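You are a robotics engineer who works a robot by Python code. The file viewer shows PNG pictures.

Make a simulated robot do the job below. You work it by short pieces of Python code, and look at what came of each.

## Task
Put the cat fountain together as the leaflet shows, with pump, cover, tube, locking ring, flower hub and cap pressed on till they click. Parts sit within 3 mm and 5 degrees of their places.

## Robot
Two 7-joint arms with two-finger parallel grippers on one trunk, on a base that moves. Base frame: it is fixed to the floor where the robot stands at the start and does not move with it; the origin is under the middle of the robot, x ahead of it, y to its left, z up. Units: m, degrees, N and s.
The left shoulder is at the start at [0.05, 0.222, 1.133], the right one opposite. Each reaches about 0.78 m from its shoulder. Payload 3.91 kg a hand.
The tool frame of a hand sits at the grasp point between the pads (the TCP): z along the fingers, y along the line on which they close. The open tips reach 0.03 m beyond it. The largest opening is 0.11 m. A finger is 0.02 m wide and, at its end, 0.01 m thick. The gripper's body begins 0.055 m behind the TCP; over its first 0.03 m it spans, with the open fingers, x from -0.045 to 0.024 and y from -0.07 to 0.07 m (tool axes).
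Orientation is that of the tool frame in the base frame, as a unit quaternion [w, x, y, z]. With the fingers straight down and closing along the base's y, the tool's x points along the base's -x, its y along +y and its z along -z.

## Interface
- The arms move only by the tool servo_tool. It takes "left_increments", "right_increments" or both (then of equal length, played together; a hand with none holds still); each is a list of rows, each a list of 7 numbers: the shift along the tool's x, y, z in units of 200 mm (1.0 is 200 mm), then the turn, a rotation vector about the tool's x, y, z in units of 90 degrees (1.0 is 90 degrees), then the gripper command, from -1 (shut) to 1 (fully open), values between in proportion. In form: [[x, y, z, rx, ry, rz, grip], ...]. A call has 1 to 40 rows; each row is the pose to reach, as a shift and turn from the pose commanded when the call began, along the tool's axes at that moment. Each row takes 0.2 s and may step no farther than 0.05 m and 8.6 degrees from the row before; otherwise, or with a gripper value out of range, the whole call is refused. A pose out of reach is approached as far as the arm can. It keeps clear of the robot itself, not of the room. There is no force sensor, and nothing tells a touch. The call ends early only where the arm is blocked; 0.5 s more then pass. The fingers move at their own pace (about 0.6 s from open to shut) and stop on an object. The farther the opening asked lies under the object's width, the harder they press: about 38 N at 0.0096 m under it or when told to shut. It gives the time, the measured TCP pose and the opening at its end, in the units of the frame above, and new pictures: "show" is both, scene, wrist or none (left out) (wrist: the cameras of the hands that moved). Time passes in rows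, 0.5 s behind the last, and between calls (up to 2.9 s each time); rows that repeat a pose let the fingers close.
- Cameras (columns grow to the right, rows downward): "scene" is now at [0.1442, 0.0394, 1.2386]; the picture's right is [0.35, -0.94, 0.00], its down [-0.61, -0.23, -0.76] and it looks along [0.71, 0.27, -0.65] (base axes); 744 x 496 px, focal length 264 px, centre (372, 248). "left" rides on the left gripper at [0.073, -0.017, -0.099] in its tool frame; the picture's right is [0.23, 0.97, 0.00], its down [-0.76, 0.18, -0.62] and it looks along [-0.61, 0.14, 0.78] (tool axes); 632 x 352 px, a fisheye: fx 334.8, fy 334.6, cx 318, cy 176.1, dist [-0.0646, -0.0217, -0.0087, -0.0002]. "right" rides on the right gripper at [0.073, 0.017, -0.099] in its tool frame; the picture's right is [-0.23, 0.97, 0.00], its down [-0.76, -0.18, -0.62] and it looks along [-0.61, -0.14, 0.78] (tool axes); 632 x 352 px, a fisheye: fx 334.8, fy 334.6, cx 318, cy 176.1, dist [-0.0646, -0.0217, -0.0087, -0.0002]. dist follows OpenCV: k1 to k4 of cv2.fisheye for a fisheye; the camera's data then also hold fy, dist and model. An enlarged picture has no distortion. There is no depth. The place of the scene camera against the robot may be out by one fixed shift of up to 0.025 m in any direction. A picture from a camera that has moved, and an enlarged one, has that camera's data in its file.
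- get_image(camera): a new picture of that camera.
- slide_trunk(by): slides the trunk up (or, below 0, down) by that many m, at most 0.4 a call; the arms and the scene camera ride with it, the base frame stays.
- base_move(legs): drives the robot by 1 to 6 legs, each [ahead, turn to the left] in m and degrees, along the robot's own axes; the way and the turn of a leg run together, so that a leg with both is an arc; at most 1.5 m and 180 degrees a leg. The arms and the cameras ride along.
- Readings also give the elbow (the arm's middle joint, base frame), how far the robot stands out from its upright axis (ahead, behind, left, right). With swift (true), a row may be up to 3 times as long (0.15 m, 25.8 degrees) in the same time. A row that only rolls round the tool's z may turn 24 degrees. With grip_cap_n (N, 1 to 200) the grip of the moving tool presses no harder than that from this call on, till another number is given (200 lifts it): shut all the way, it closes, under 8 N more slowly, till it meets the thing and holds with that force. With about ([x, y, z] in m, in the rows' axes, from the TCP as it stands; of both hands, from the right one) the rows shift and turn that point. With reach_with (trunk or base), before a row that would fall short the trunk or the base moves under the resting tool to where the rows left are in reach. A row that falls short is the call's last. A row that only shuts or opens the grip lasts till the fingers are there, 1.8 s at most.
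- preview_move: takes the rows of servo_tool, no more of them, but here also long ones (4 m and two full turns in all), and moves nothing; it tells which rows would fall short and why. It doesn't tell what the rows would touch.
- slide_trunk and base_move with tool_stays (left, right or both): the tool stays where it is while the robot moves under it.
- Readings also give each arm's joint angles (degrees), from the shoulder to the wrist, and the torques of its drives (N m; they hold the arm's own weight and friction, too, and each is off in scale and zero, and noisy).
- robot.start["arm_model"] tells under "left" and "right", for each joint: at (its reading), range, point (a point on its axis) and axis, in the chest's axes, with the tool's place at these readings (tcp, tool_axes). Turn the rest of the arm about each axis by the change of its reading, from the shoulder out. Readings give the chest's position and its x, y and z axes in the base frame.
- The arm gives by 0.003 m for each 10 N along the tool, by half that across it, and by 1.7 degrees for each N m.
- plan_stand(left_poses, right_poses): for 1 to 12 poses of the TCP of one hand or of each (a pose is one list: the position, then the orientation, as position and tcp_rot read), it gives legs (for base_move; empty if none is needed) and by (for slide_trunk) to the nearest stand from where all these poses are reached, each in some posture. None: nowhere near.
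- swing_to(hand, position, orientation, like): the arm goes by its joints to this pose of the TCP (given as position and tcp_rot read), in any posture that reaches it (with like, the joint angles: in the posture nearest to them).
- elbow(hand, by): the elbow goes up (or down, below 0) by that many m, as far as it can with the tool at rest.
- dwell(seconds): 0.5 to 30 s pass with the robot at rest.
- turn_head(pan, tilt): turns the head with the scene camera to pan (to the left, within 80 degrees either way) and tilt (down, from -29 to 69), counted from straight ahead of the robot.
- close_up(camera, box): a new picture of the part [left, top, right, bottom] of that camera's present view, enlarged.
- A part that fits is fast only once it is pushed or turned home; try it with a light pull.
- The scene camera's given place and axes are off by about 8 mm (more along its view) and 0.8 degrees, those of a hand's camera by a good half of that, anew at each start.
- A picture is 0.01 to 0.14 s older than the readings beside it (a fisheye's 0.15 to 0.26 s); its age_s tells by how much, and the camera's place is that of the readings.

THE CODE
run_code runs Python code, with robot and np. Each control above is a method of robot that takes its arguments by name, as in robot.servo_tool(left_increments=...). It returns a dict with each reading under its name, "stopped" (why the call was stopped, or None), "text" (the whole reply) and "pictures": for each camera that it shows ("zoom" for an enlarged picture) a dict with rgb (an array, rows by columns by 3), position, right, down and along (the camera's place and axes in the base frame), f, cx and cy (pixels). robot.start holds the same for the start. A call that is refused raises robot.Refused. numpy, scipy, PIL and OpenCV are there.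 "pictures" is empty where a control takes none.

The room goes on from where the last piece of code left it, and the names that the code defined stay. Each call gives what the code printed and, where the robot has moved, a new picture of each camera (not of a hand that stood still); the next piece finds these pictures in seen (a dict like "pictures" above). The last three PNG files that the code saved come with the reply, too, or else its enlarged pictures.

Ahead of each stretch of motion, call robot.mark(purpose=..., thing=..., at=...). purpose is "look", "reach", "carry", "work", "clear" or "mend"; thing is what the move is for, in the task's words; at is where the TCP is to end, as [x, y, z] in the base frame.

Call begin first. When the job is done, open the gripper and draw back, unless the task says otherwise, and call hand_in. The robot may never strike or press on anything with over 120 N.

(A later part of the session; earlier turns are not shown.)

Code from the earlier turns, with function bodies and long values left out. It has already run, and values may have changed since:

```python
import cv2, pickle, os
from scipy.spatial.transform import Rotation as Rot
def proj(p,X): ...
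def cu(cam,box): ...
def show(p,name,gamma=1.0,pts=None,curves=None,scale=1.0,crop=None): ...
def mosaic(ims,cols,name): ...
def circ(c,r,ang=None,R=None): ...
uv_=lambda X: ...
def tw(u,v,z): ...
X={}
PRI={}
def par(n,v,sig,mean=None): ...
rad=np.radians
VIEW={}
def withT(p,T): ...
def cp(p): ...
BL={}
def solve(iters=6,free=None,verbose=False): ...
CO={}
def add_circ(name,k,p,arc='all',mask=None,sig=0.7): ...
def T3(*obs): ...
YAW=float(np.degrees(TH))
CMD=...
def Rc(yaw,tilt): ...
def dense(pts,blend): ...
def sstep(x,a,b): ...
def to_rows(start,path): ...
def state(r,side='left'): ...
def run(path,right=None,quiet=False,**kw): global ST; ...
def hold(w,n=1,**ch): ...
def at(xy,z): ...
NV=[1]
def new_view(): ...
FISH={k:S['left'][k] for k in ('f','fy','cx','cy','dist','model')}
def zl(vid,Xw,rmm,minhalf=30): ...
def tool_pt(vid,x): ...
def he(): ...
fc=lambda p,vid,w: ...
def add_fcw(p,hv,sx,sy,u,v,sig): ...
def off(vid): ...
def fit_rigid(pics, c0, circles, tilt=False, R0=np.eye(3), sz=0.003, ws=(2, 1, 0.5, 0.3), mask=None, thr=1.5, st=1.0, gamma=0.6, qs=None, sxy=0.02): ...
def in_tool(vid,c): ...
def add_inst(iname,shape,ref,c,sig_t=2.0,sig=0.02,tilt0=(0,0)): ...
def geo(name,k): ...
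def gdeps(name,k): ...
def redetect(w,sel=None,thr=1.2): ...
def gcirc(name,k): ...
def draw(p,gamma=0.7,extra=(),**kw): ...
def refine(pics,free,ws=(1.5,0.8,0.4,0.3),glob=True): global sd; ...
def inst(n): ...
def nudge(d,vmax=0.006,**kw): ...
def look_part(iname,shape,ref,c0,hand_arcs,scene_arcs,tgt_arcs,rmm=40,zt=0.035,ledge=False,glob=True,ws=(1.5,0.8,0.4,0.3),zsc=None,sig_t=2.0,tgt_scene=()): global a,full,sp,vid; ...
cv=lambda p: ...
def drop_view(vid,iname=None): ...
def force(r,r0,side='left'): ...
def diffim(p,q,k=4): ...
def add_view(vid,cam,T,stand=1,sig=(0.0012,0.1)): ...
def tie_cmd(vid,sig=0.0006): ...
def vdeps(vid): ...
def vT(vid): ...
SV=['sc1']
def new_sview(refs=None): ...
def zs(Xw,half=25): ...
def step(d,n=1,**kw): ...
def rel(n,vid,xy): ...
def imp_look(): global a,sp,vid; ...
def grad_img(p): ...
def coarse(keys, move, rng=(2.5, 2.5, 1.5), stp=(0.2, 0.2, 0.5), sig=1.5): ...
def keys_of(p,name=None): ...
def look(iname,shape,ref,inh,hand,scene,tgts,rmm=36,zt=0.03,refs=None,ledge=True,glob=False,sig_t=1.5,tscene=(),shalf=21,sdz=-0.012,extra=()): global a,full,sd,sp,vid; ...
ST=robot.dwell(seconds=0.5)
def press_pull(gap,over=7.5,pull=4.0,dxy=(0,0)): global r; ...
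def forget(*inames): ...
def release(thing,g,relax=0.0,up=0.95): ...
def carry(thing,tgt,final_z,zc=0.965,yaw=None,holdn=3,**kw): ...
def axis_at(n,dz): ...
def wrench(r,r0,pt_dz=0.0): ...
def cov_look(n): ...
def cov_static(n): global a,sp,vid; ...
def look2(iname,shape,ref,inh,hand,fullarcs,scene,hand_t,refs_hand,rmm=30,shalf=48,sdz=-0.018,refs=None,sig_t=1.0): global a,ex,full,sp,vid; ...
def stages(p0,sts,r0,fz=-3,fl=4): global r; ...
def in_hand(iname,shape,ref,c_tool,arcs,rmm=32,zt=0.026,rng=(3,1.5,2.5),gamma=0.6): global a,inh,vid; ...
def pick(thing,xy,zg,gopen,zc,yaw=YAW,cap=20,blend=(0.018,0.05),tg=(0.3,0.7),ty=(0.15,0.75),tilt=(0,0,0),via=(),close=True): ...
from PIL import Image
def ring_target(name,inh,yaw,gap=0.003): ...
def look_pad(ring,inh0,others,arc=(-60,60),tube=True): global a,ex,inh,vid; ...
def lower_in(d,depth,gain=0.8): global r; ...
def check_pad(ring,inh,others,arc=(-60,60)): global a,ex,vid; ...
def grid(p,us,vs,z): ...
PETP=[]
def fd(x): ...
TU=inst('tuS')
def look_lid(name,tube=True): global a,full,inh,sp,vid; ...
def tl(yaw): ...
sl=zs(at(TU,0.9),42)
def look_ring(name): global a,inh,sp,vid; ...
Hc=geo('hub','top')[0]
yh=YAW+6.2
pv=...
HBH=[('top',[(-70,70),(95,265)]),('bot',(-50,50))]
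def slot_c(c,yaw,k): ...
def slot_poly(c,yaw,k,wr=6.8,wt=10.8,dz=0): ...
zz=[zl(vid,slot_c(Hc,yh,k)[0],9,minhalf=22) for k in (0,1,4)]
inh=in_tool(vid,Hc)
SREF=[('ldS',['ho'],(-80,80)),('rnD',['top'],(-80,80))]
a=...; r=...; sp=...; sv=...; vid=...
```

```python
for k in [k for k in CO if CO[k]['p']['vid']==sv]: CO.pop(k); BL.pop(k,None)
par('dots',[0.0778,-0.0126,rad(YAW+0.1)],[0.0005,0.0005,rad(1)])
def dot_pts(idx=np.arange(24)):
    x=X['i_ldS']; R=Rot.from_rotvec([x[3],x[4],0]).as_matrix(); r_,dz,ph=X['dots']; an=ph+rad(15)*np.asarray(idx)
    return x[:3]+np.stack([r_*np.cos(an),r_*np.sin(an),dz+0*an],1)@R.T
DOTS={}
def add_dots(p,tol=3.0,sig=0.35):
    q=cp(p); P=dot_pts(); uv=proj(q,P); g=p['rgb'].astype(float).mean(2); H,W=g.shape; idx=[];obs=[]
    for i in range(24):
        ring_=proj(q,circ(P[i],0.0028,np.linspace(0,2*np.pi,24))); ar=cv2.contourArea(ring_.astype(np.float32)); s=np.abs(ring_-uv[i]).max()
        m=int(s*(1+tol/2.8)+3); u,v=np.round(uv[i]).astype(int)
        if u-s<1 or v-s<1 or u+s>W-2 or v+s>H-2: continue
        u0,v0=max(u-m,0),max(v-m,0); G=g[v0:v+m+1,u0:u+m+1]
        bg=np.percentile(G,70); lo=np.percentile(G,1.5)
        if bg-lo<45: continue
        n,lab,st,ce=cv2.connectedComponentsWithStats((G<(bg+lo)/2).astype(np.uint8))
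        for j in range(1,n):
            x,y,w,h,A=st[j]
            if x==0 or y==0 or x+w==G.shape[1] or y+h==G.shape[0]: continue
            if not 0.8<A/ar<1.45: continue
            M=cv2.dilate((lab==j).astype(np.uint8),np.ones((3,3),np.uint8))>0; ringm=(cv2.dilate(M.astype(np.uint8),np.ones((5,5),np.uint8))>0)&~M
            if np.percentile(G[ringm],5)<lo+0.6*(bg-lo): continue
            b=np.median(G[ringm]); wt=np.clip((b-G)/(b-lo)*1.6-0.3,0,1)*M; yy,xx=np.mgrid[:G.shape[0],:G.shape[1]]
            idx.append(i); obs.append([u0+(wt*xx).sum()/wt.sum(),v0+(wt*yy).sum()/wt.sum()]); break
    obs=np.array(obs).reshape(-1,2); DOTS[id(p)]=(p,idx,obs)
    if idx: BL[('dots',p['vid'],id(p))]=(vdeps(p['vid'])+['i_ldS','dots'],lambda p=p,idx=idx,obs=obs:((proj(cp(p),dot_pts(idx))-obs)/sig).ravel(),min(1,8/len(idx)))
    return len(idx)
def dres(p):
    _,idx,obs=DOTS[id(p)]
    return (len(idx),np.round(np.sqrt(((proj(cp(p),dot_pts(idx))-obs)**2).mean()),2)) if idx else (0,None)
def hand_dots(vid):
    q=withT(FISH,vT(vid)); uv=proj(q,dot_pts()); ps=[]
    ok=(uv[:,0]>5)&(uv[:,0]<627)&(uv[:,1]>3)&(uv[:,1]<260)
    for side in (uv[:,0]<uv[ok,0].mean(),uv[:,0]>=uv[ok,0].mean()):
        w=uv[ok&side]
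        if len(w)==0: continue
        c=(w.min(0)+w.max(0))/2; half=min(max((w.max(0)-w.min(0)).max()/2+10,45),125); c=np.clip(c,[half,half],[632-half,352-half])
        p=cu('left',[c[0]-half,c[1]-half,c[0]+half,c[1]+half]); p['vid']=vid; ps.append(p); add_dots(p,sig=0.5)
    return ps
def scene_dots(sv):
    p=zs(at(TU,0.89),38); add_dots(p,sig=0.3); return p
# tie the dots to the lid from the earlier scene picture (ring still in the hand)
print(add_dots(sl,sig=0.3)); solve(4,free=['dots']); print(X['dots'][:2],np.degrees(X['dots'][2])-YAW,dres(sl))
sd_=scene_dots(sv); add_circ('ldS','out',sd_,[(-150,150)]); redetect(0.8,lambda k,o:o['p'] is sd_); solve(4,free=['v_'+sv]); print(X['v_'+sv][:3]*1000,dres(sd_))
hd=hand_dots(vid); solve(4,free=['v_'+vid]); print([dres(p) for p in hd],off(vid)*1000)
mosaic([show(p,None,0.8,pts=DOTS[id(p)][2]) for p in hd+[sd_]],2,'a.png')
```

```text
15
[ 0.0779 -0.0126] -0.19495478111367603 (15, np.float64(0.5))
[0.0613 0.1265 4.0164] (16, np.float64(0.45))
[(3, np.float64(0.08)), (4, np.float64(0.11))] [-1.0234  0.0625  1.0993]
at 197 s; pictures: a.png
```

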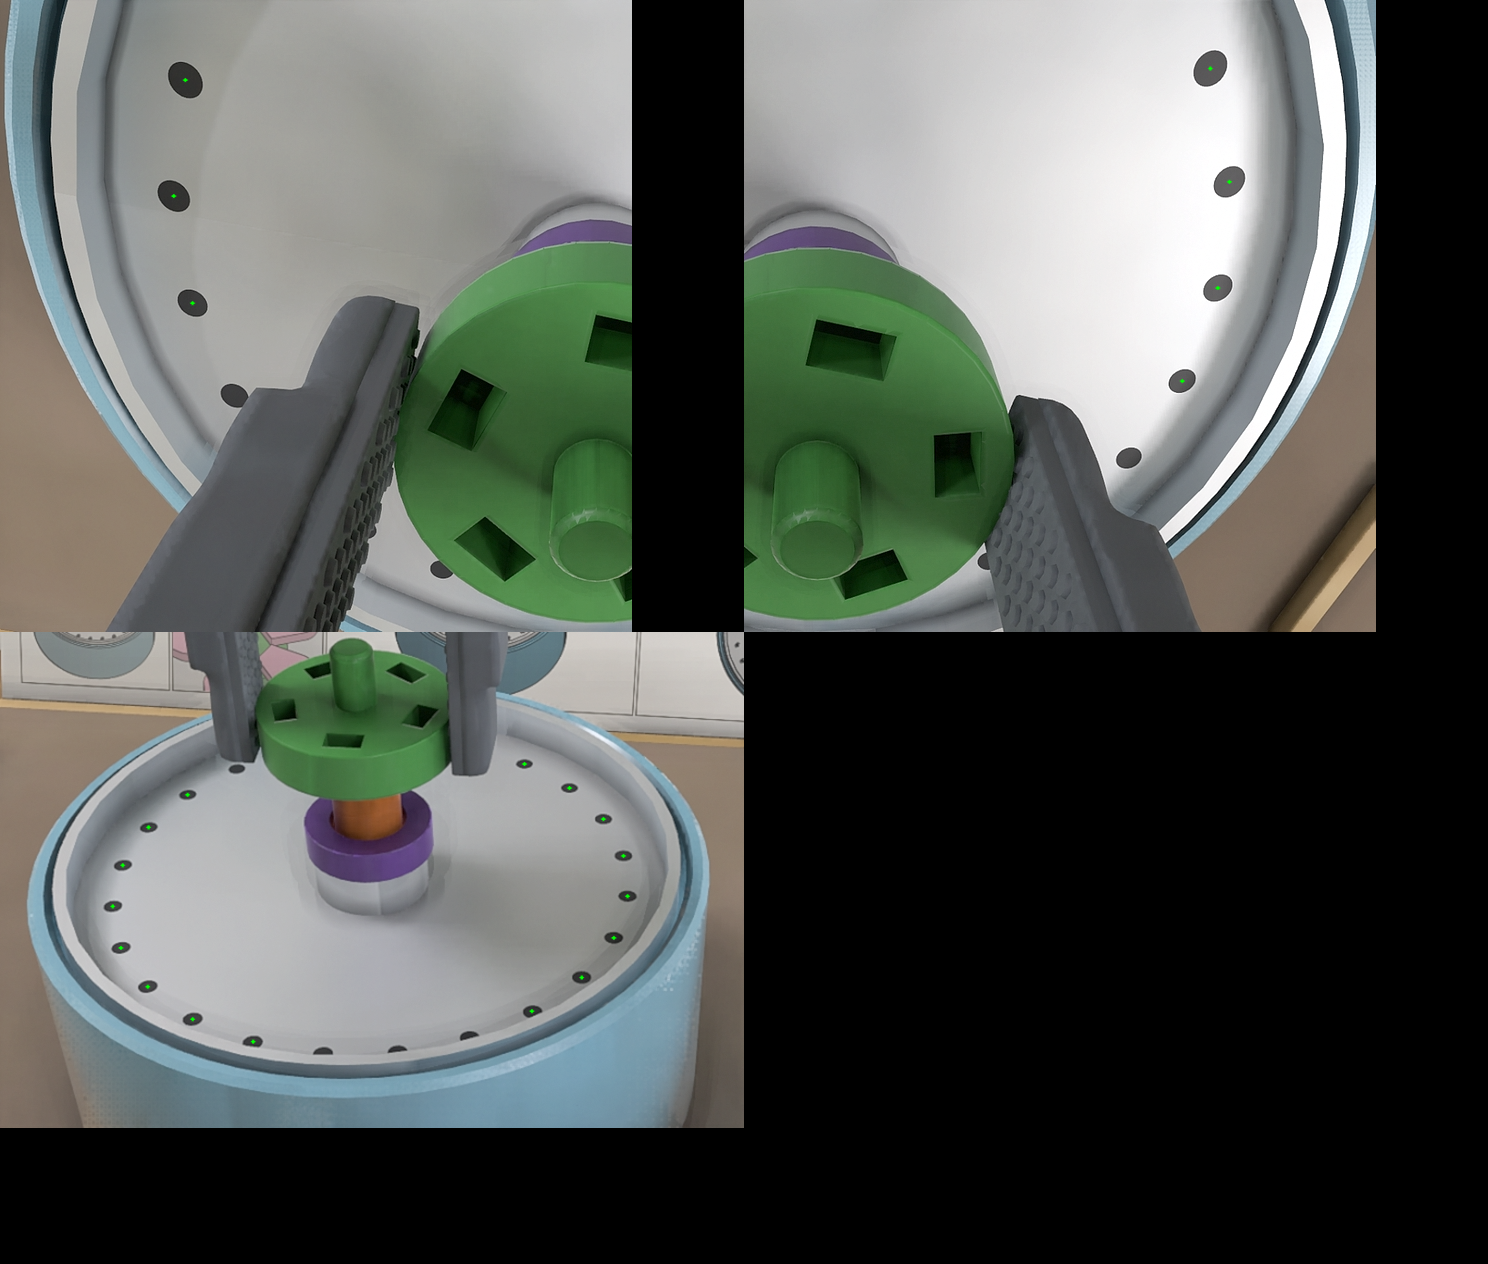

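```python
inh=np.array([inh[0],0,inh[2]])
def look_hub(name):
    global inh
    add_inst(name,'hub','top',tool_pt(vid,inh),1.0)
    for k,ar in [('top',[(-60,60),(120,240)]),('bot',(-50,50)),('pinb',(-70,70)),('pin',(100,260))]: add_circ(name,k,a,ar)
    print(coarse(keys_of(a,name),name,rng=(0.8,0.8,0.8),stp=(0.1,0.1,0.2),sig=0.5))
    refine([a],['i_'+name],ws=(0.5,0.3),glob=False); rel(name,vid,TU)
    add_circ(name,'top',sp,[(-70,70),(120,165),(195,240)]); add_circ(name,'bot',sp,(-65,65)); add_circ(name,'pinb',sp,(-70,70))
    add_circ('rnD','bot',sp,(-65,65))
    refine([a,sp],['v_'+vid,'i_'+name,'v_'+sv,'dots','i_ldS'],ws=(0.8,0.5,0.3),glob=False); rel(name,vid,TU); inh=in_tool(vid,inst(name))
    print('boss bottom over tube top',(inst(name)[2]-0.0215-TU[2])*1000,'lid',X['i_ldS'],[dres(p) for p in hd+[sd_]])
    mosaic([draw(a,0.6,extra=[slot_poly(inst(name),YAW,k) for k in range(5)]),draw(sp,extra=[slot_poly(inst(name),YAW,k) for k in range(5)])],2,'a.png')
sp=zs(TU+[0,0,0.008],20)
look_hub('hbA')
```

```text
(array([0.1, 0.2, 0.2]), 0.94)
{('hbA', 'top', 'L81'): (48, 0.28), ('hbA', 'bot', 'L81'): (21, 0.27), ('hbA', 'pinb', 'L81'): (31, 0.11), ('hbA', 'pin', 'L81'): (25, 0.17)}
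hbA [0.6257 0.2548 0.9523] tilt [-0.506 -0.36 ] off target mm [-0.4034  0.3961] in tool [-1.9896 -0.0296 14.8516] true-cmd [-1.0234  0.0625  1.0993] true-read [-0.4505  0.9412 -0.0935]
{('hbA', 'top', 'L81'): (43, 0.32), ('hbA', 'bot', 'L81'): (22, 0.2), ('hbA', 'pinb', 'L81'): (33, 0.1), ('hbA', 'pin', 'L81'): (29, 0.14), ('hbA', 'top', 'S81'): (20, 0.42), ('hbA', 'bot', 'S81'): (18, 0.35), ('hbA', 'pinb', 'S81'): (8, 0.98), ('rnD', 'bot', 'S81'): (25, 0.11)}
hbA [0.6257 0.2547 0.9524] tilt [-0.1597 -0.2652] off target mm [-0.3889  0.2655] in tool [-2.0105 -0.0742 14.8623] true-cmd [-1.0288 -0.0731  1.2284] true-read [-0.456   0.8055  0.0356]
boss bottom over tube top 4.291826964804568 lid [ 0.6257  0.2546  0.9024 -0.0019  0.0006] [(3, np.float64(0.11)), (4, np.float64(0.07)), (16, np.float64(0.27))]
at 197 s; pictures: a.png
```

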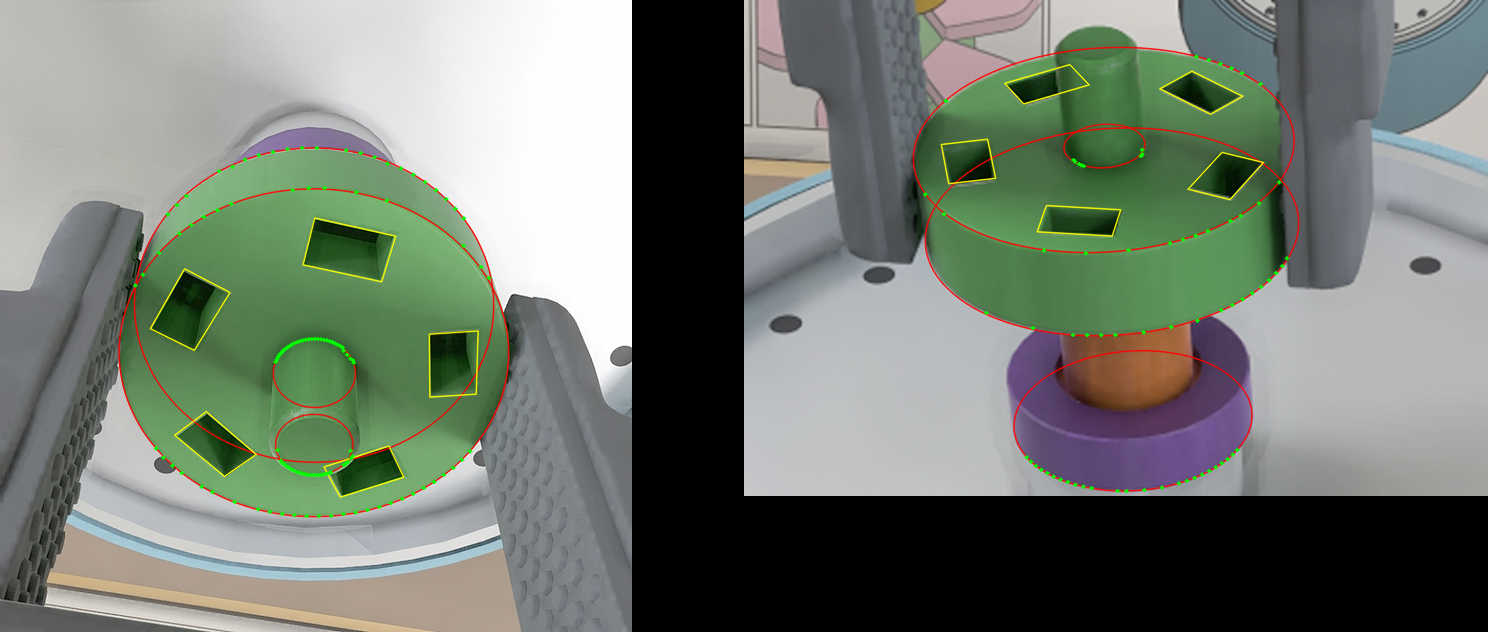

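```python
RZ=ST; r0=ST; p0=CMD['left']['p']+[0.00035,-0.0002,0]
ok=stages(p0,[(1.8,4.2,7,9.5)],r0,fl=3); print(ok)
if ok:
    robot.mark(purpose='work',thing='flower hub',at=[float(p0[0]),float(p0[1]),float(p0[2]-0.016)])
    r=run([dict(CMD['left'],p=p0-[0,0,d/1000]) for d in (12.5,15.5,18.5,21.5,21.5)]); print(force(r,RZ))
```

```text
t 197.9 stopped None | pos [0.6259 0.2535 0.9563] meas-cmd mm [ 0.68 -0.28 -0.21] rot [0.34 0.06 0.05] w 0.0546 q [64.4, 78.4, -59.1, 106.1, 86.6, -97.2, 64.4] chest z 1.137
[-0.4  0.1  2. ]
True
t 198.9 stopped None | pos [0.6239 0.2542 0.9553] meas-cmd mm [-1.32  0.42 10.79] rot [ 0.63 -0.23  0.3 ] w 0.0546 q [63.9, 78.4, -59.1, 106.0, 86.2, -96.8, 64.4] chest z 1.1376
[  2.   -1.8 -19.3]
at 199 s; pictures: scene, left
```

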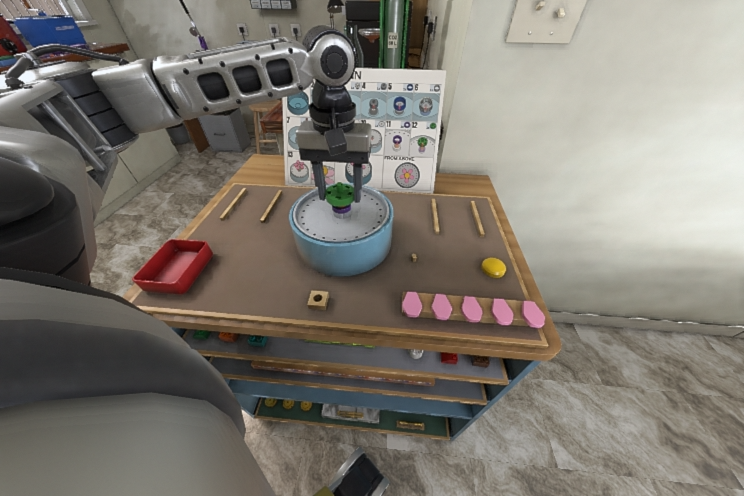

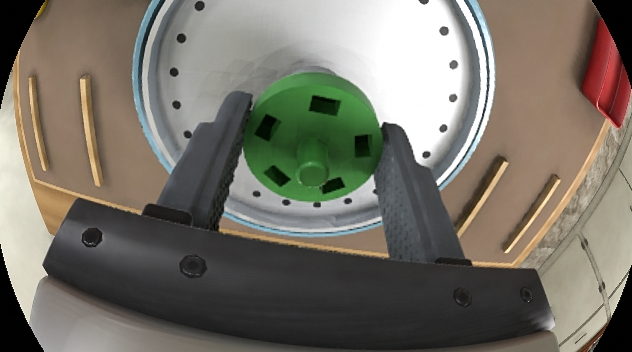

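```python
def sview():
    global sv,sd_
    sv='S%d'%NV[0]; VIEW[sv]=dict(cam='scene',ref='sc1',stand=1); dz=ST['chest position'][2]-1.1327
    par('v_'+sv,[0,0,dz,0,0,0],[0.001,0.001,0.001]+[rad(0.1)]*3); SV[0]=sv
    sd_=scene_dots(sv); solve(4,free=['v_'+sv]); add_dots(sd_,sig=0.3); solve(3,free=['v_'+sv]); return sv
vid=new_view(); hd=hand_dots(vid); solve(4,free=['v_'+vid]); print([dres(p) for p in hd],off(vid)*1000)
print('hub by hand cam',tool_pt(vid,inh),(tool_pt(vid,inh)[2]-0.0215-TU[2])*1000)
sview(); print(X['v_'+sv][:3]*1000,np.degrees(X['v_'+sv][3:]),dres(sd_))
sp=zs(TU+[0,0,0.002],20); a=zl(vid,tool_pt(vid,[0,0,0.022]),42)
mosaic([show(a,None,0.6),show(sp,None,0.7)],2,'a.png')
lf=cu('scene',[330,150,385,187]); Image.fromarray(show(lf,None,0.9)).save('b.png')
```

```text
[(6, np.float64(0.32)), (5, np.float64(0.32))] [-1.1493 -0.1005 11.1544]
hub by hand cam [0.626  0.2545 0.9408] -7.274685360312394
[-1.5907 -0.4253  5.1292] [ 0.0159 -0.0592  0.0038] (16, np.float64(0.3))
at 199 s; pictures: a.png, b.png
```

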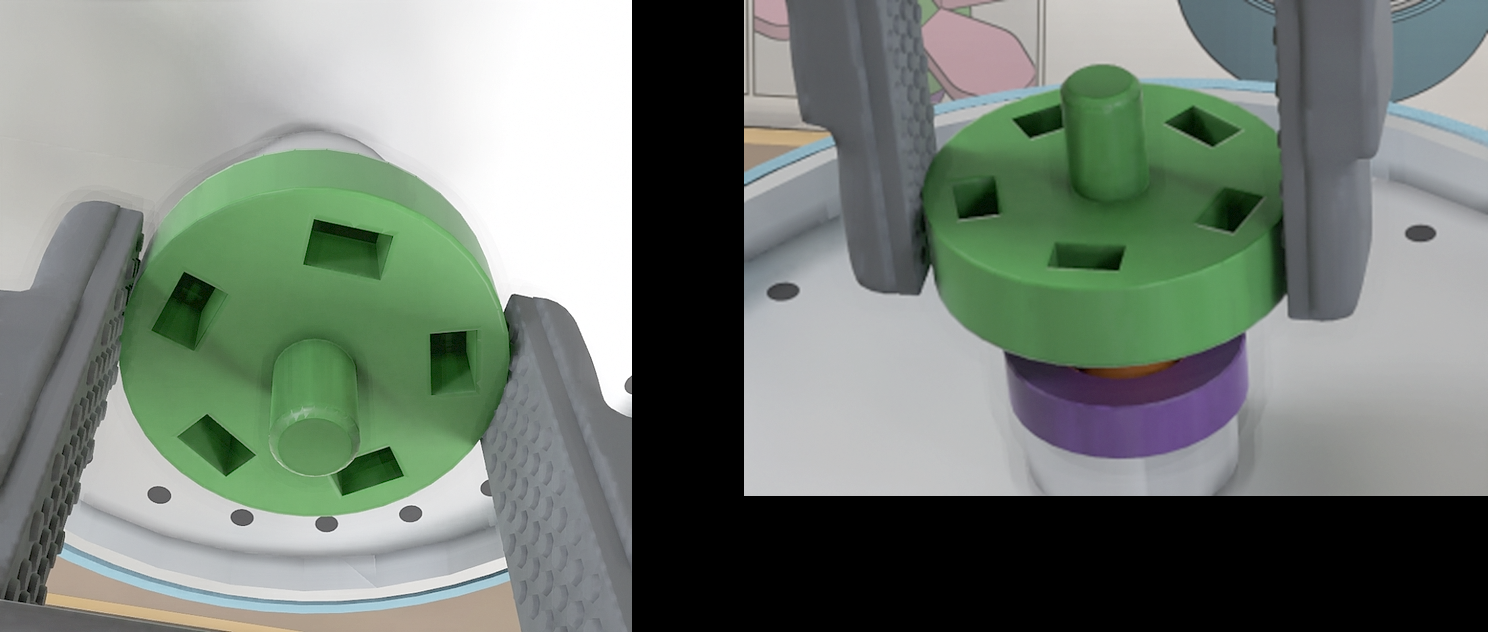

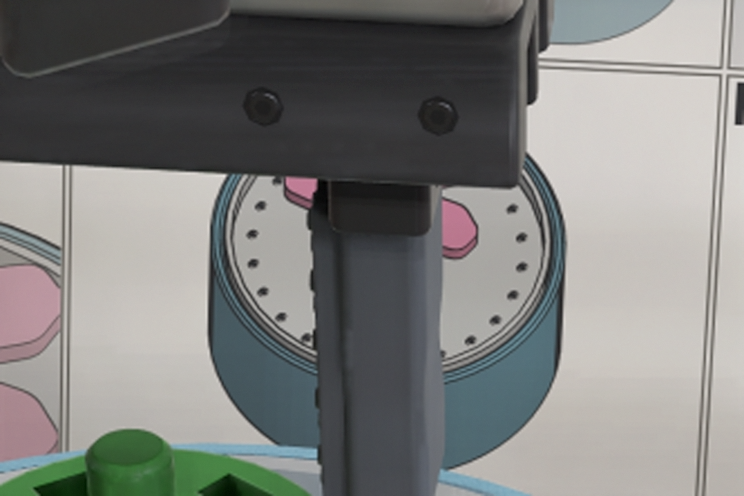

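```python
rp=ST; w=dict(CMD['left'])
r=run([dict(w,p=w['p']+[0,0,d/1000]) for d in (5,9.5,12.4,12.4,12.4)]); print('pull',force(r,RZ),(r['left_position'][2]-rp['left_position'][2])*1000)
vid=new_view(); hd=hand_dots(vid); solve(4,free=['v_'+vid]); print([dres(p) for p in hd],off(vid)*1000)
print('hub by hand cam',tool_pt(vid,inh),(tool_pt(vid,inh)[2]-0.0215-TU[2])*1000)
```

```text
t 200.0 stopped None | pos [0.6244 0.2534 0.9563] meas-cmd mm [-0.82 -0.38 -0.61] rot [0.52 0.33 0.18] w 0.0546 q [64.1, 78.2, -58.9, 105.7, 86.6, -97.4, 64.3] chest z 1.1368
pull [ 2.6 -0.2  2.8] 1.0000000000000009
[(6, np.float64(0.15)), (5, np.float64(0.12))] [-0.4315 -0.0117 -1.1595]
hub by hand cam [0.6266 0.2546 0.9409] -7.2046954561982846
at 200 s; pictures: scene, 628_zoom.png, 629_zoom.png
```

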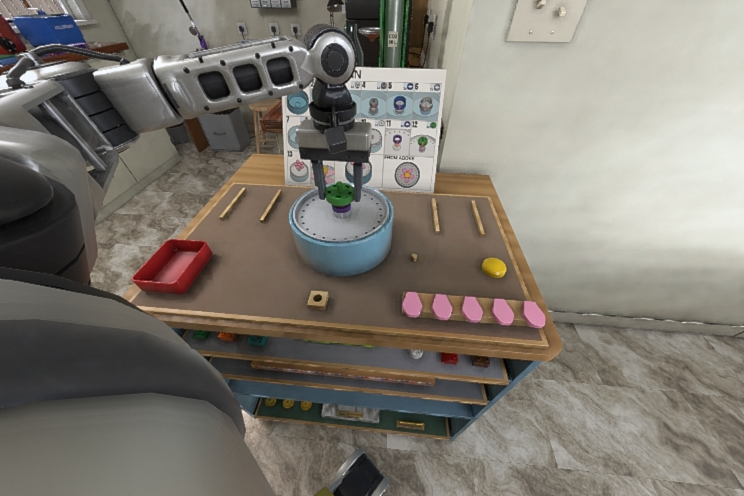

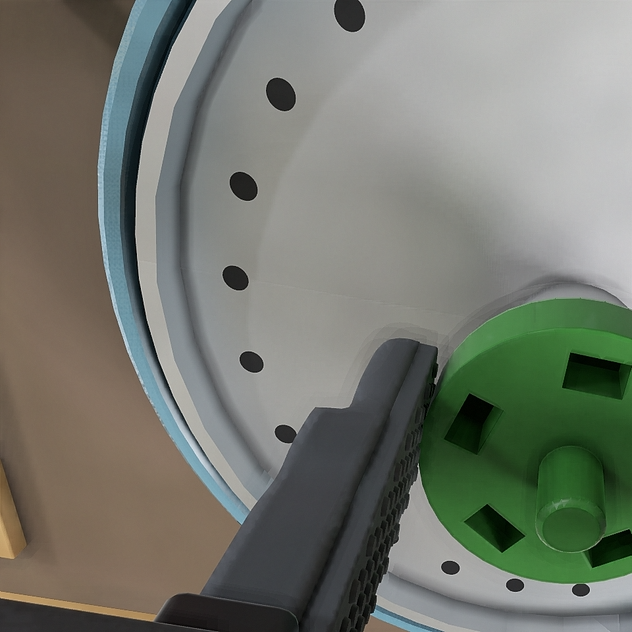

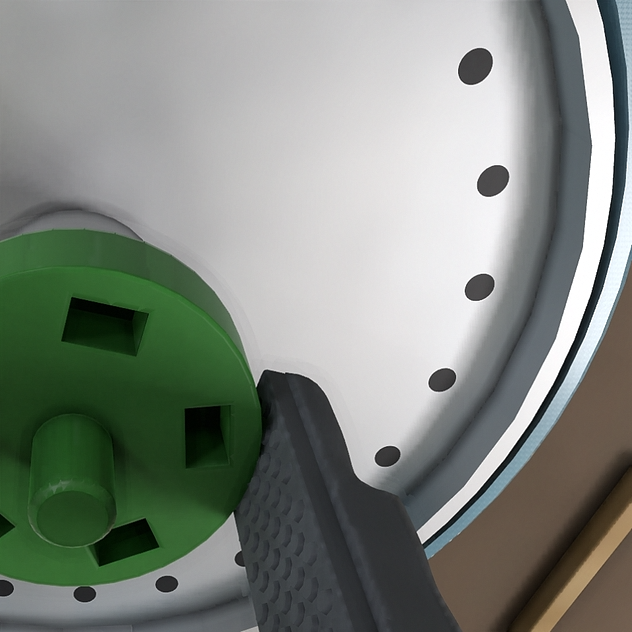

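```python
rb=ST; w=dict(CMD['left']); w['p']=w['p']+[-0.0003,0,0.0008]
r=run(hold(w,3)); print(force(r,RZ),force(r,rb),(r['left_position'][2]-rb['left_position'][2])*1000)
vid=new_view(); hd=hand_dots(vid); solve(4,free=['v_'+vid]); print([dres(p) for p in hd],off(vid)*1000)
sview(); sp=zs(TU+[0,0,0.002],20); a=zl(vid,tool_pt(vid,[0,0,0.022]),42)
look_hub('hbB')
```

```text
t 200.7 stopped None | pos [0.6241 0.2535 0.9563] meas-cmd mm [-0.82 -0.28 -1.41] rot [0.43 0.2  0.18] w 0.0546 q [64.0, 78.4, -58.9, 106.0, 86.6, -97.2, 64.3] chest z 1.137
[0.8 0.1 4. ] [-1.9  0.3  1.2] 0.0
[(6, np.float64(0.11)), (5, np.float64(0.11))] [-0.3831  0.1363 -1.9471]
(array([-0. , -0.1,  0.2]), 0.95)
{('hbB', 'top', 'L84'): (45, 0.48), ('hbB', 'bot', 'L84'): (15, 0.35), ('hbB', 'pinb', 'L84'): (32, 0.21), ('hbB', 'pin', 'L84'): (27, 0.16)}
hbB [0.6265 0.2548 0.9408] tilt [0.0975 0.0115] off target mm [0.3737 0.3587] in tool [-2.1396 -0.0449 14.9996] true-cmd [-0.3831  0.1363 -1.9471] true-read [ 0.4398  0.4149 -0.54  ]
{('hbB', 'top', 'L84'): (41, 0.22), ('hbB', 'bot', 'L84'): (14, 0.54), ('hbB', 'pinb', 'L84'): (29, 0.44), ('hbB', 'pin', 'L84'): (26, 0.12), ('hbB', 'top', 'S84'): (22, 0.29), ('hbB', 'bot', 'S84'): (20, 0.19), ('hbB', 'pinb', 'S84'): (14, 0.28), ('rnD', 'bot', 'S84'): (24, 0.38)}
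hbB [0.6266 0.2548 0.9406] tilt [-0.1822  0.02  ] off target mm [0.4869 0.3744] in tool [-2.2371 -0.     15.1313] true-cmd [-0.3377  0.0601 -1.9757] true-read [ 0.4852  0.3388 -0.5686]
boss bottom over tube top -7.485914257595483 lid [ 0.6257  0.2546  0.9024 -0.0016  0.0001] [(6, np.float64(0.08)), (5, np.float64(0.11)), (16, np.float64(0.25))]
at 201 s; pictures: scene, a.png
```

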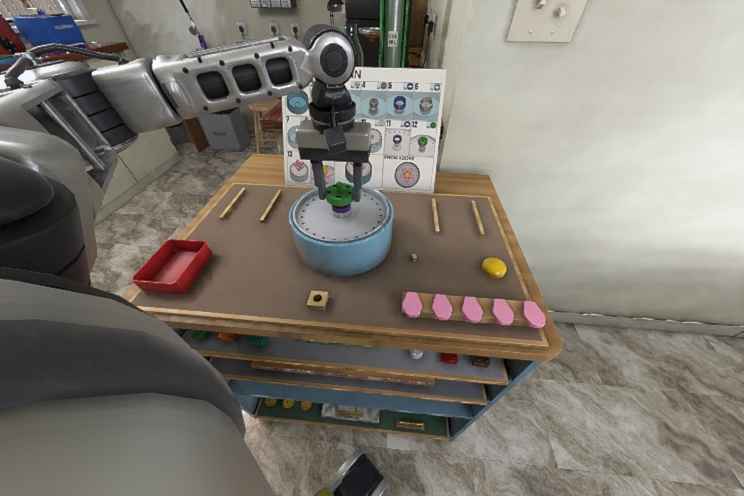

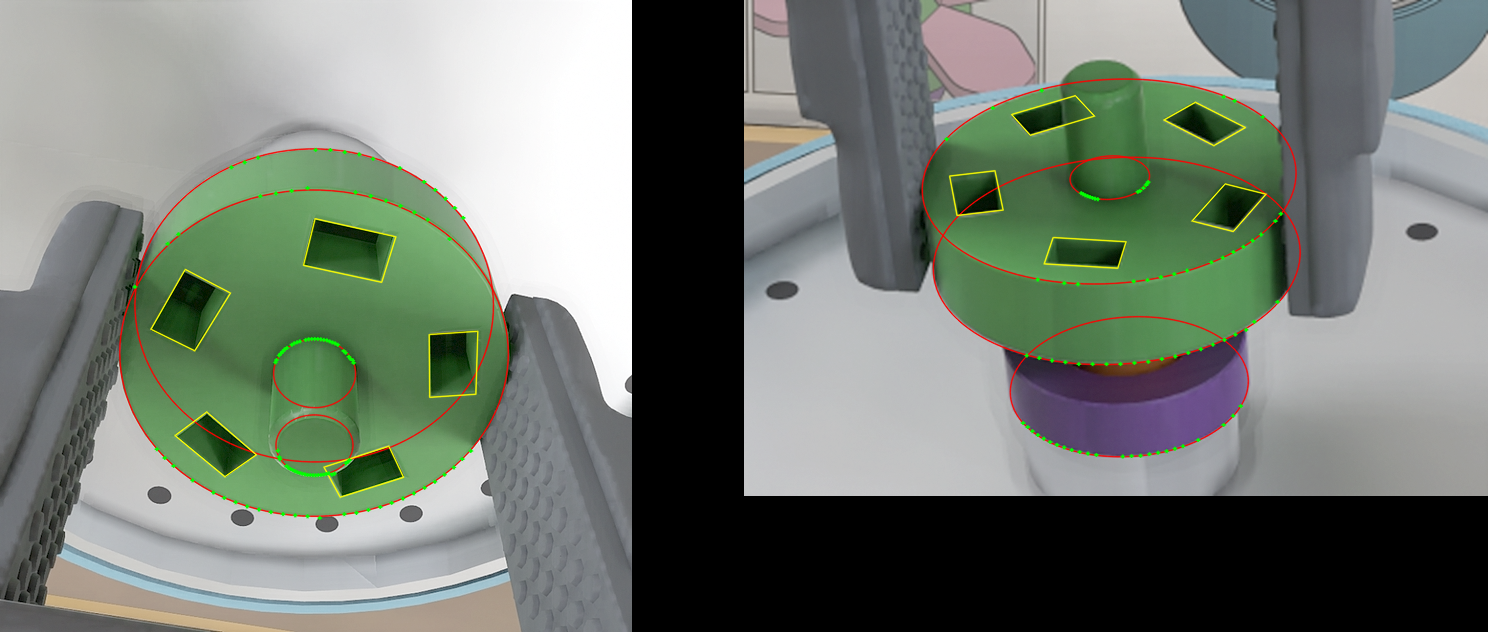

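```python
PS=[zs(tw(0.515,v,0.83),19) for v in (-0.137,-0.187,-0.237,-0.287,-0.337)]
mosaic([show(p,None,1.0) for p in PS[:4]],2,'a.png')
Image.fromarray(show(PETP[4],None,1.0)).save('b.png')
print([(p['vid'],p['rgb'].shape) for p in PETP])
```

```text
[('L55', (632, 632, 3)), ('L55', (632, 632, 3)), ('L55', (632, 632, 3)), ('L55', (632, 632, 3)), ('L75', (632, 632, 3))]
at 201 s; pictures: a.png, b.png
```

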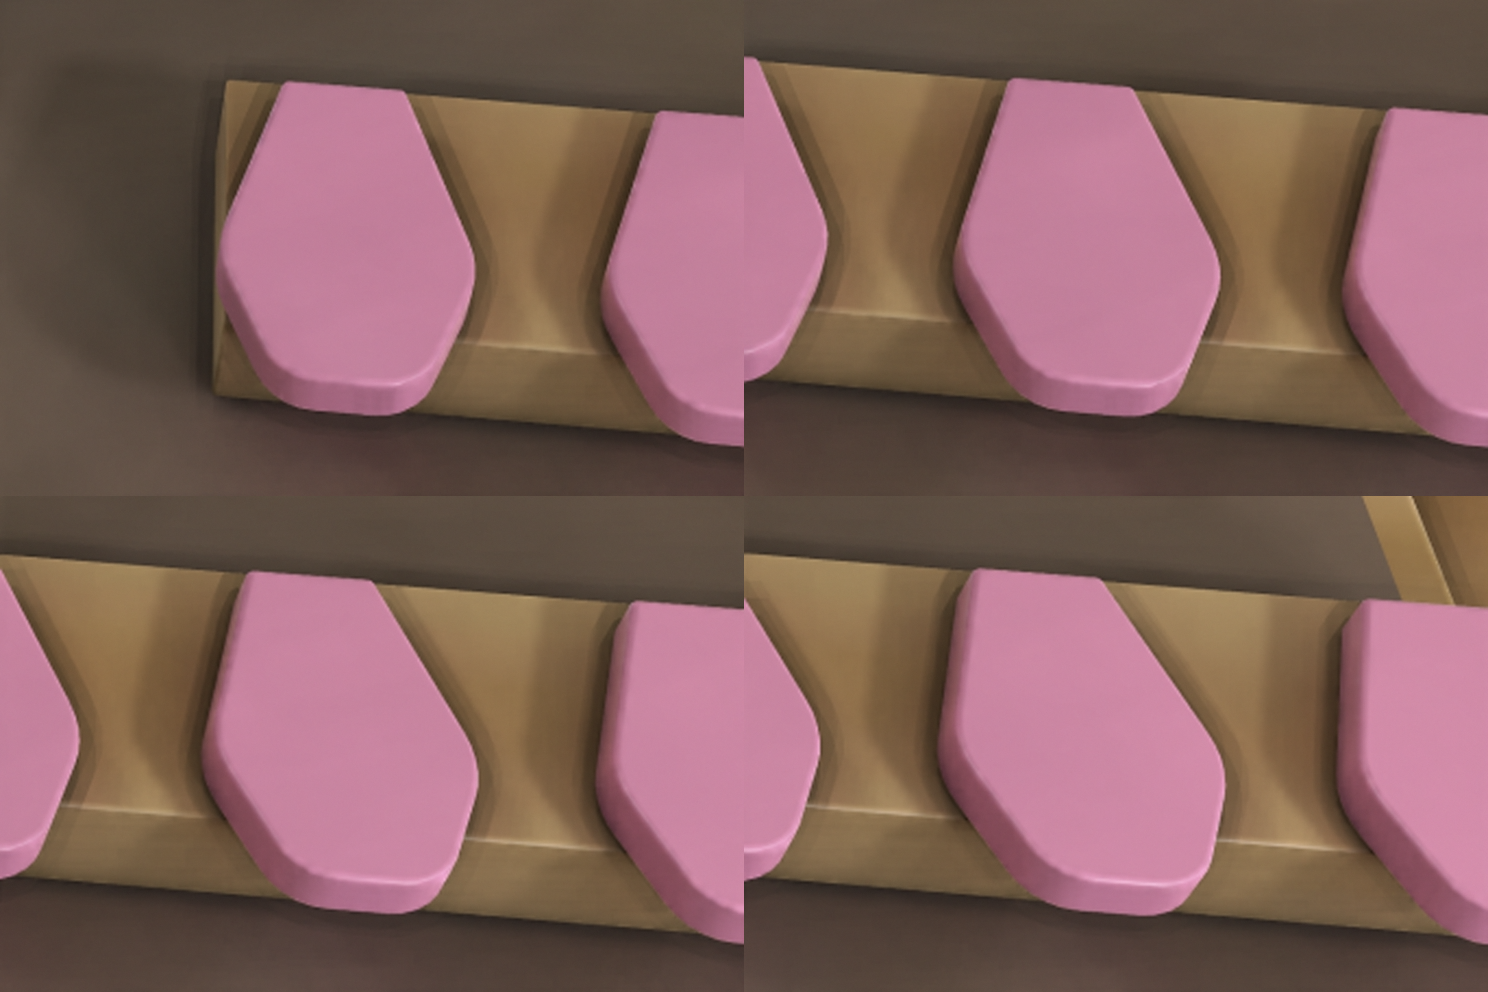

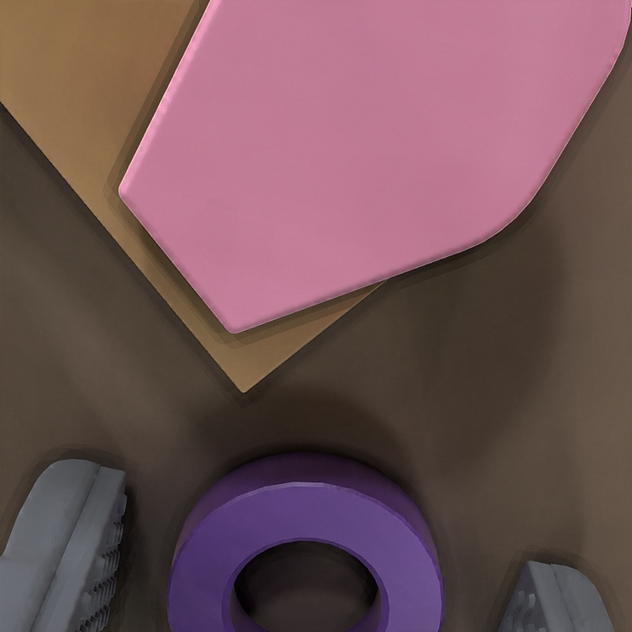

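```python
A=T3((PS[0],284,81),(PETP[4],233,333)); Bc=T3((PS[0],405,89),(PETP[4],118,191)); print(A,Bc,uv_(A[0]),uv_(Bc[0]))
C=T3((PS[3],976-744,568-496),(PETP[1],1182-632,470)); D=T3((PS[3],1100-744,577-496),(PETP[1],1102-632,538)); print(C,D,uv_(C[0]),uv_(D[0]))
print('stand corner',T3((PS[0],228,80),(PETP[4],244,392)))
def rect(p,u0,v0,z,w=0.07,h=0.07,s=10,yaw=YAW,c=None):
    n=int(w*1000*s); m=int(h*1000*s); jj,ii=np.meshgrid(np.arange(n),np.arange(m))
    du=(m/2-ii)/s/1000; dv=(n/2-jj)/s/1000
    c=tw(u0,v0,z) if c is None else c
    e1=np.array([np.cos(rad(yaw)),np.sin(rad(yaw)),0]); e2=np.array([-e1[1],e1[0],0])
    P=c+du[...,None]*e1+dv[...,None]*e2
    uv=proj(cp(p),P.reshape(-1,3)).reshape(m,n,2).astype(np.float32)
    im=cv2.remap(p['rgb'],uv[...,0],uv[...,1],cv2.INTER_CUBIC).copy()
    for k in range(-30,31,10):
        cv2.line(im,(int(n/2-k*s),0),(int(n/2-k*s),m),(0,255,255) if k else (255,0,0),1); cv2.line(im,(0,int(m/2-k*s)),(n,int(m/2-k*s)),(0,255,255) if k else (255,0,0),1)
    return im
zt=np.mean([A[0][2],Bc[0][2]])
mosaic([rect(PS[0],0.515,-0.137,zt),rect(PETP[4],0.515,-0.137,zt),rect(PS[3],0.515,-0.287,zt),rect(PETP[1],0.515,-0.287,zt)],2,'a.png')
```

```text
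(array([0.5439, 0.0775, 0.8371]), [0.0, 0.0]) (array([0.5496, 0.0628, 0.8376]), [0.0, 0.0]) [ 0.535 -0.125] [ 0.5349 -0.1408]
(array([ 0.5974, -0.058 ,  0.8342]), [2.6, 2.6]) (array([ 0.6035, -0.0739,  0.8365]), [0.3, 0.3]) [ 0.5356 -0.2707] [ 0.5357 -0.2877]
stand corner (array([0.5461, 0.0857, 0.8296]), [0.1, 0.1])
at 201 s; pictures: a.png
```

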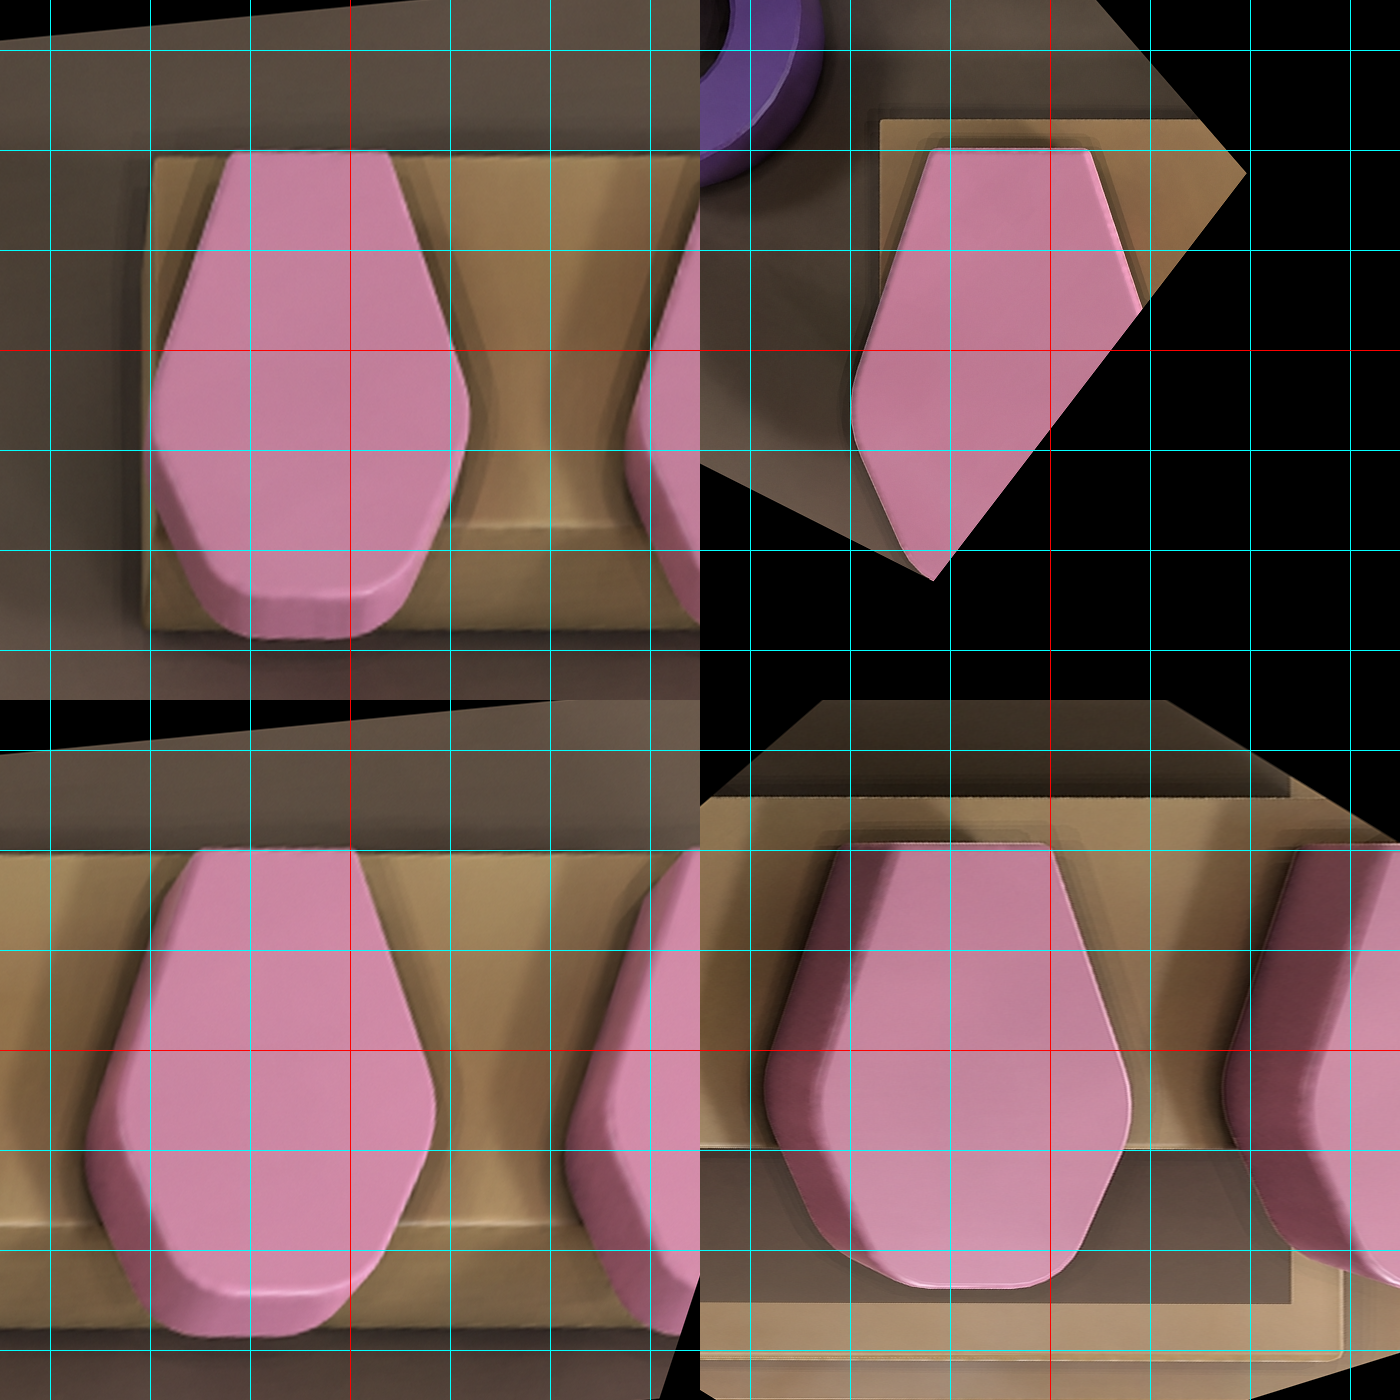

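```python
from scipy.ndimage import map_coordinates, gaussian_filter
# petal frame: origin on the top face at the middle of the narrow end, x outward, z up
par('pet',[0.008,0.026,0.0166,0.045,0.008,0.009,0.006,0.0073],[0.001,0.002,0.001,0.002,0.002,0.004,0.004,0.001])
def pet_outline(inset=0.0):
    h0,aw,hw,at_,ht,Rw,Rt,T=X['pet']; Vv=np.array([[0,-h0],[aw,-hw],[at_,-ht],[at_,ht],[aw,hw],[0,h0]]); Rs=[0.0008,Rw,Rt,Rt,Rw,0.0008]; out=[]
    for i in range(6):
        d0=Vv[i]-Vv[i-1]; d1=Vv[(i+1)%6]-Vv[i]; d0/=np.linalg.norm(d0); d1/=np.linalg.norm(d1)
        n0=np.array([d0[1],-d0[0]]); n1=np.array([d1[1],-d1[0]]); c=Vv[i]-(n0+n1)/(1+n0@n1)*Rs[i]
        a0=np.arctan2(n0[1],n0[0]); da=np.arccos(np.clip(n0@n1,-1,1)); an=a0+np.linspace(0,da,7)
        out.append(c+(Rs[i]-inset)*np.stack([np.cos(an),np.sin(an)],1))
    return np.concatenate(out)
def pet_R(x): return Rot.from_rotvec([x[3],x[4],0]).as_matrix()@Rot.from_rotvec([0,0,x[5]]).as_matrix()
def pet_pts(name):
    T=X['pet'][7]; b=0.0007; L=[]
    for ins,z in ((b,0),(0.29*b,-0.29*b),(0,-b),(0,-T+b),(0.29*b,-T+0.29*b),(b,-T)):
        o=pet_outline(ins); L.append(np.c_[o,np.full(len(o),z)])
    x=X['P_'+name]; return x[:3]+np.concatenate(L)@pet_R(x).T
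def pet_w(name,loc): x=X['P_'+name]; return x[:3]+np.array(loc)@pet_R(x).T
def hull(p,name):
    uv=proj(cp(p),pet_pts(name)); H=uv[cv2.convexHull(uv.astype(np.float32),returnPoints=False).ravel()]
    d=np.roll(H,-1,0)-H; L=np.linalg.norm(d,axis=1); k=L>1e-3; H,d,L=H[k],d[k],L[k]; n=np.stack([d[:,1],-d[:,0]],1)/L[:,None]
    if ((H-H.mean(0))*n).sum()<0: n=-n
    return H,d,L,n
PO={}
def add_pet(name,c,ang,sig=0.02,sig_t=1.0,sig_y=3.0): par('P_'+name,list(c)+[0,0,rad(ang)],list(np.broadcast_to(sig,3))+[rad(sig_t)]*2+[rad(sig_y)])
def pet_obs(name,p,wmm,sig=0.7):
    if 'pk' not in p: f=p['rgb'].astype(np.float32); p['pk']=gaussian_filter(f[...,0]+f[...,2]-2*f[...,1],0.8); p['pn']=p['pk']/(gaussian_filter(f.sum(2),0.8)+20)
    q=cp(p); H,d,L,n=hull(p,name); s=np.r_[0,np.cumsum(L)]; ss=np.linspace(0,s[-1],120,endpoint=False); j=np.searchsorted(s,ss,side='right')-1
    P=H[j]+d[j]*((ss-s[j])/L[j])[:,None]; N=n[j]; scale=q['f']/np.linalg.norm(X['P_'+name][:3]-q['position'])/1000; w=max(2.5,wmm*scale)
    t=np.arange(-w-5,w+5.01,0.25); S=P[:,None]+t[None,:,None]*N[:,None]; Hh,Ww=p['pk'].shape
    ins=(S[...,0].min(1)>1)&(S[...,0].max(1)<Ww-2)&(S[...,1].min(1)>1)&(S[...,1].max(1)<Hh-2)
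    pk=map_coordinates(p['pk'],[S[...,1],S[...,0]],order=1); pn=map_coordinates(p['pn'],[S[...,1],S[...,0]],order=1); E=[]
    for i in np.where(ins)[0]:
        m=pn[i]>0.08; k=np.where(m[20:-21]&~m[21:-20])[0]
        if len(k)!=1: continue
        k=k[0]+20
        if not m[k-20:k-4].all() or m[k+8:k+20].any(): continue
        g=np.clip(-np.gradient(pk[i])[k-14:k+12],0,None); g=np.clip(g-0.4*g.max(),0,None)
        E.append(P[i]+N[i]*(t[k-14:k+12]*g).sum()/g.sum())
    E=np.array(E).reshape(-1,2); key=('pet',name,id(p)); PO[key]=dict(p=p,e=E); sg=sig*max(1,w/6)
    def fn():
        if not len(E): return np.zeros(0)
        H,d,L,n=hull(p,name); return (E@n.T-(H*n).sum(1)).max(1)/sg
    BL[key]=(vdeps(p['vid'])+['P_'+name,'pet'],fn,min(1,16/max(1,len(E))))
def pet_fit(obs,free,ws=(3,1.5,0.7,0.4)):
    for w in ws:
        for n,p in obs: pet_obs(n,p,w)
        sd=solve(4,free=free)
    print({(n,p['vid']):(len(PO[('pet',n,id(p))]['e']),round(float(np.median(np.abs(np.r_[BL[('pet',n,id(p))][1](),0])))*0.7,2)) for n,p in obs}); return sd
def pet_draw(p,gamma=0.8,extra=()):
    ks=[k for k in PO if PO[k]['p'] is p]; cv=[]
    for k in ks:
        H=hull(p,k[1])[0]; cv.append(np.r_[H,H[:1]])
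    cv+=[proj(cp(p),gcirc(key[0],key[1])) for key,o in CO.items() if o['p'] is p]
    pts=[PO[k]['e'] for k in ks]+[o['e'] for key,o in CO.items() if o['p'] is p and 'e' in o]
    return show(p,None,gamma,pts=np.concatenate(pts+[np.zeros((0,2))]),curves=cv+[(proj(cp(p),e),(255,255,0)) for e in extra])
def pet_forget(name):
    for k in [k for k in PO if k[1]==name]: PO.pop(k); BL.pop(k,None)
    X.pop('P_'+name,None); PRI.pop('P_'+name,None)
for i in range(5): add_pet('s%d'%i,tw(0.535,-0.133-0.049*i,0.837),YAW+180,sig=[0.003,0.003,0.0004],sig_t=0.05,sig_y=1.0)
obs=[('s%d'%i,PS[i]) for i in range(5)]+[('s0',PETP[4]),('s3',PETP[1]),('s2',PETP[2]),('s4',PETP[0])]
sdv=pet_fit(obs,['P_s%d'%i for i in range(5)]+['pet','v_L55'])
print(X['pet']*1000,sdv['pet']*1000)
for i in range(5): x=X['P_s%d'%i]; print(uv_(x[:3]),x[2],np.degrees(x[5])-YAW-180)
mosaic([pet_draw(p) for p in (PS[0],PS[4],PETP[4],PETP[1])],2,'a.png')
```

```text
{('s0', 'S84'): (115, 0.32), ('s1', 'S84'): (120, 0.11), ('s2', 'S84'): (118, 0.18), ('s3', 'S84'): (119, 0.12), ('s4', 'S84'): (120, 0.15), ('s0', 'L75'): (66, 0.26), ('s3', 'L55'): (119, 0.17), ('s2', 'L55'): (58, 0.37), ('s4', 'L55'): (118, 0.18)}
[ 7.9693 26.9562 16.9589 44.925   8.9621 12.0999  7.9799  7.6388] [0.0268 0.0862 0.0365 0.0515 0.0635 0.5125 0.2307 0.0627]
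[ 0.5354 -0.1328] 0.837267603220513 0.24623310028994183
[ 0.5357 -0.182 ] 0.83692428756129 0.09561855854016699
[ 0.5359 -0.2309] 0.8367925977104259 0.27601731269098195
[ 0.5358 -0.2799] 0.8370286816422858 0.08103419089584918
[ 0.5358 -0.3289] 0.8370635951846492 0.06513801467895064
at 201 s; pictures: a.png
```

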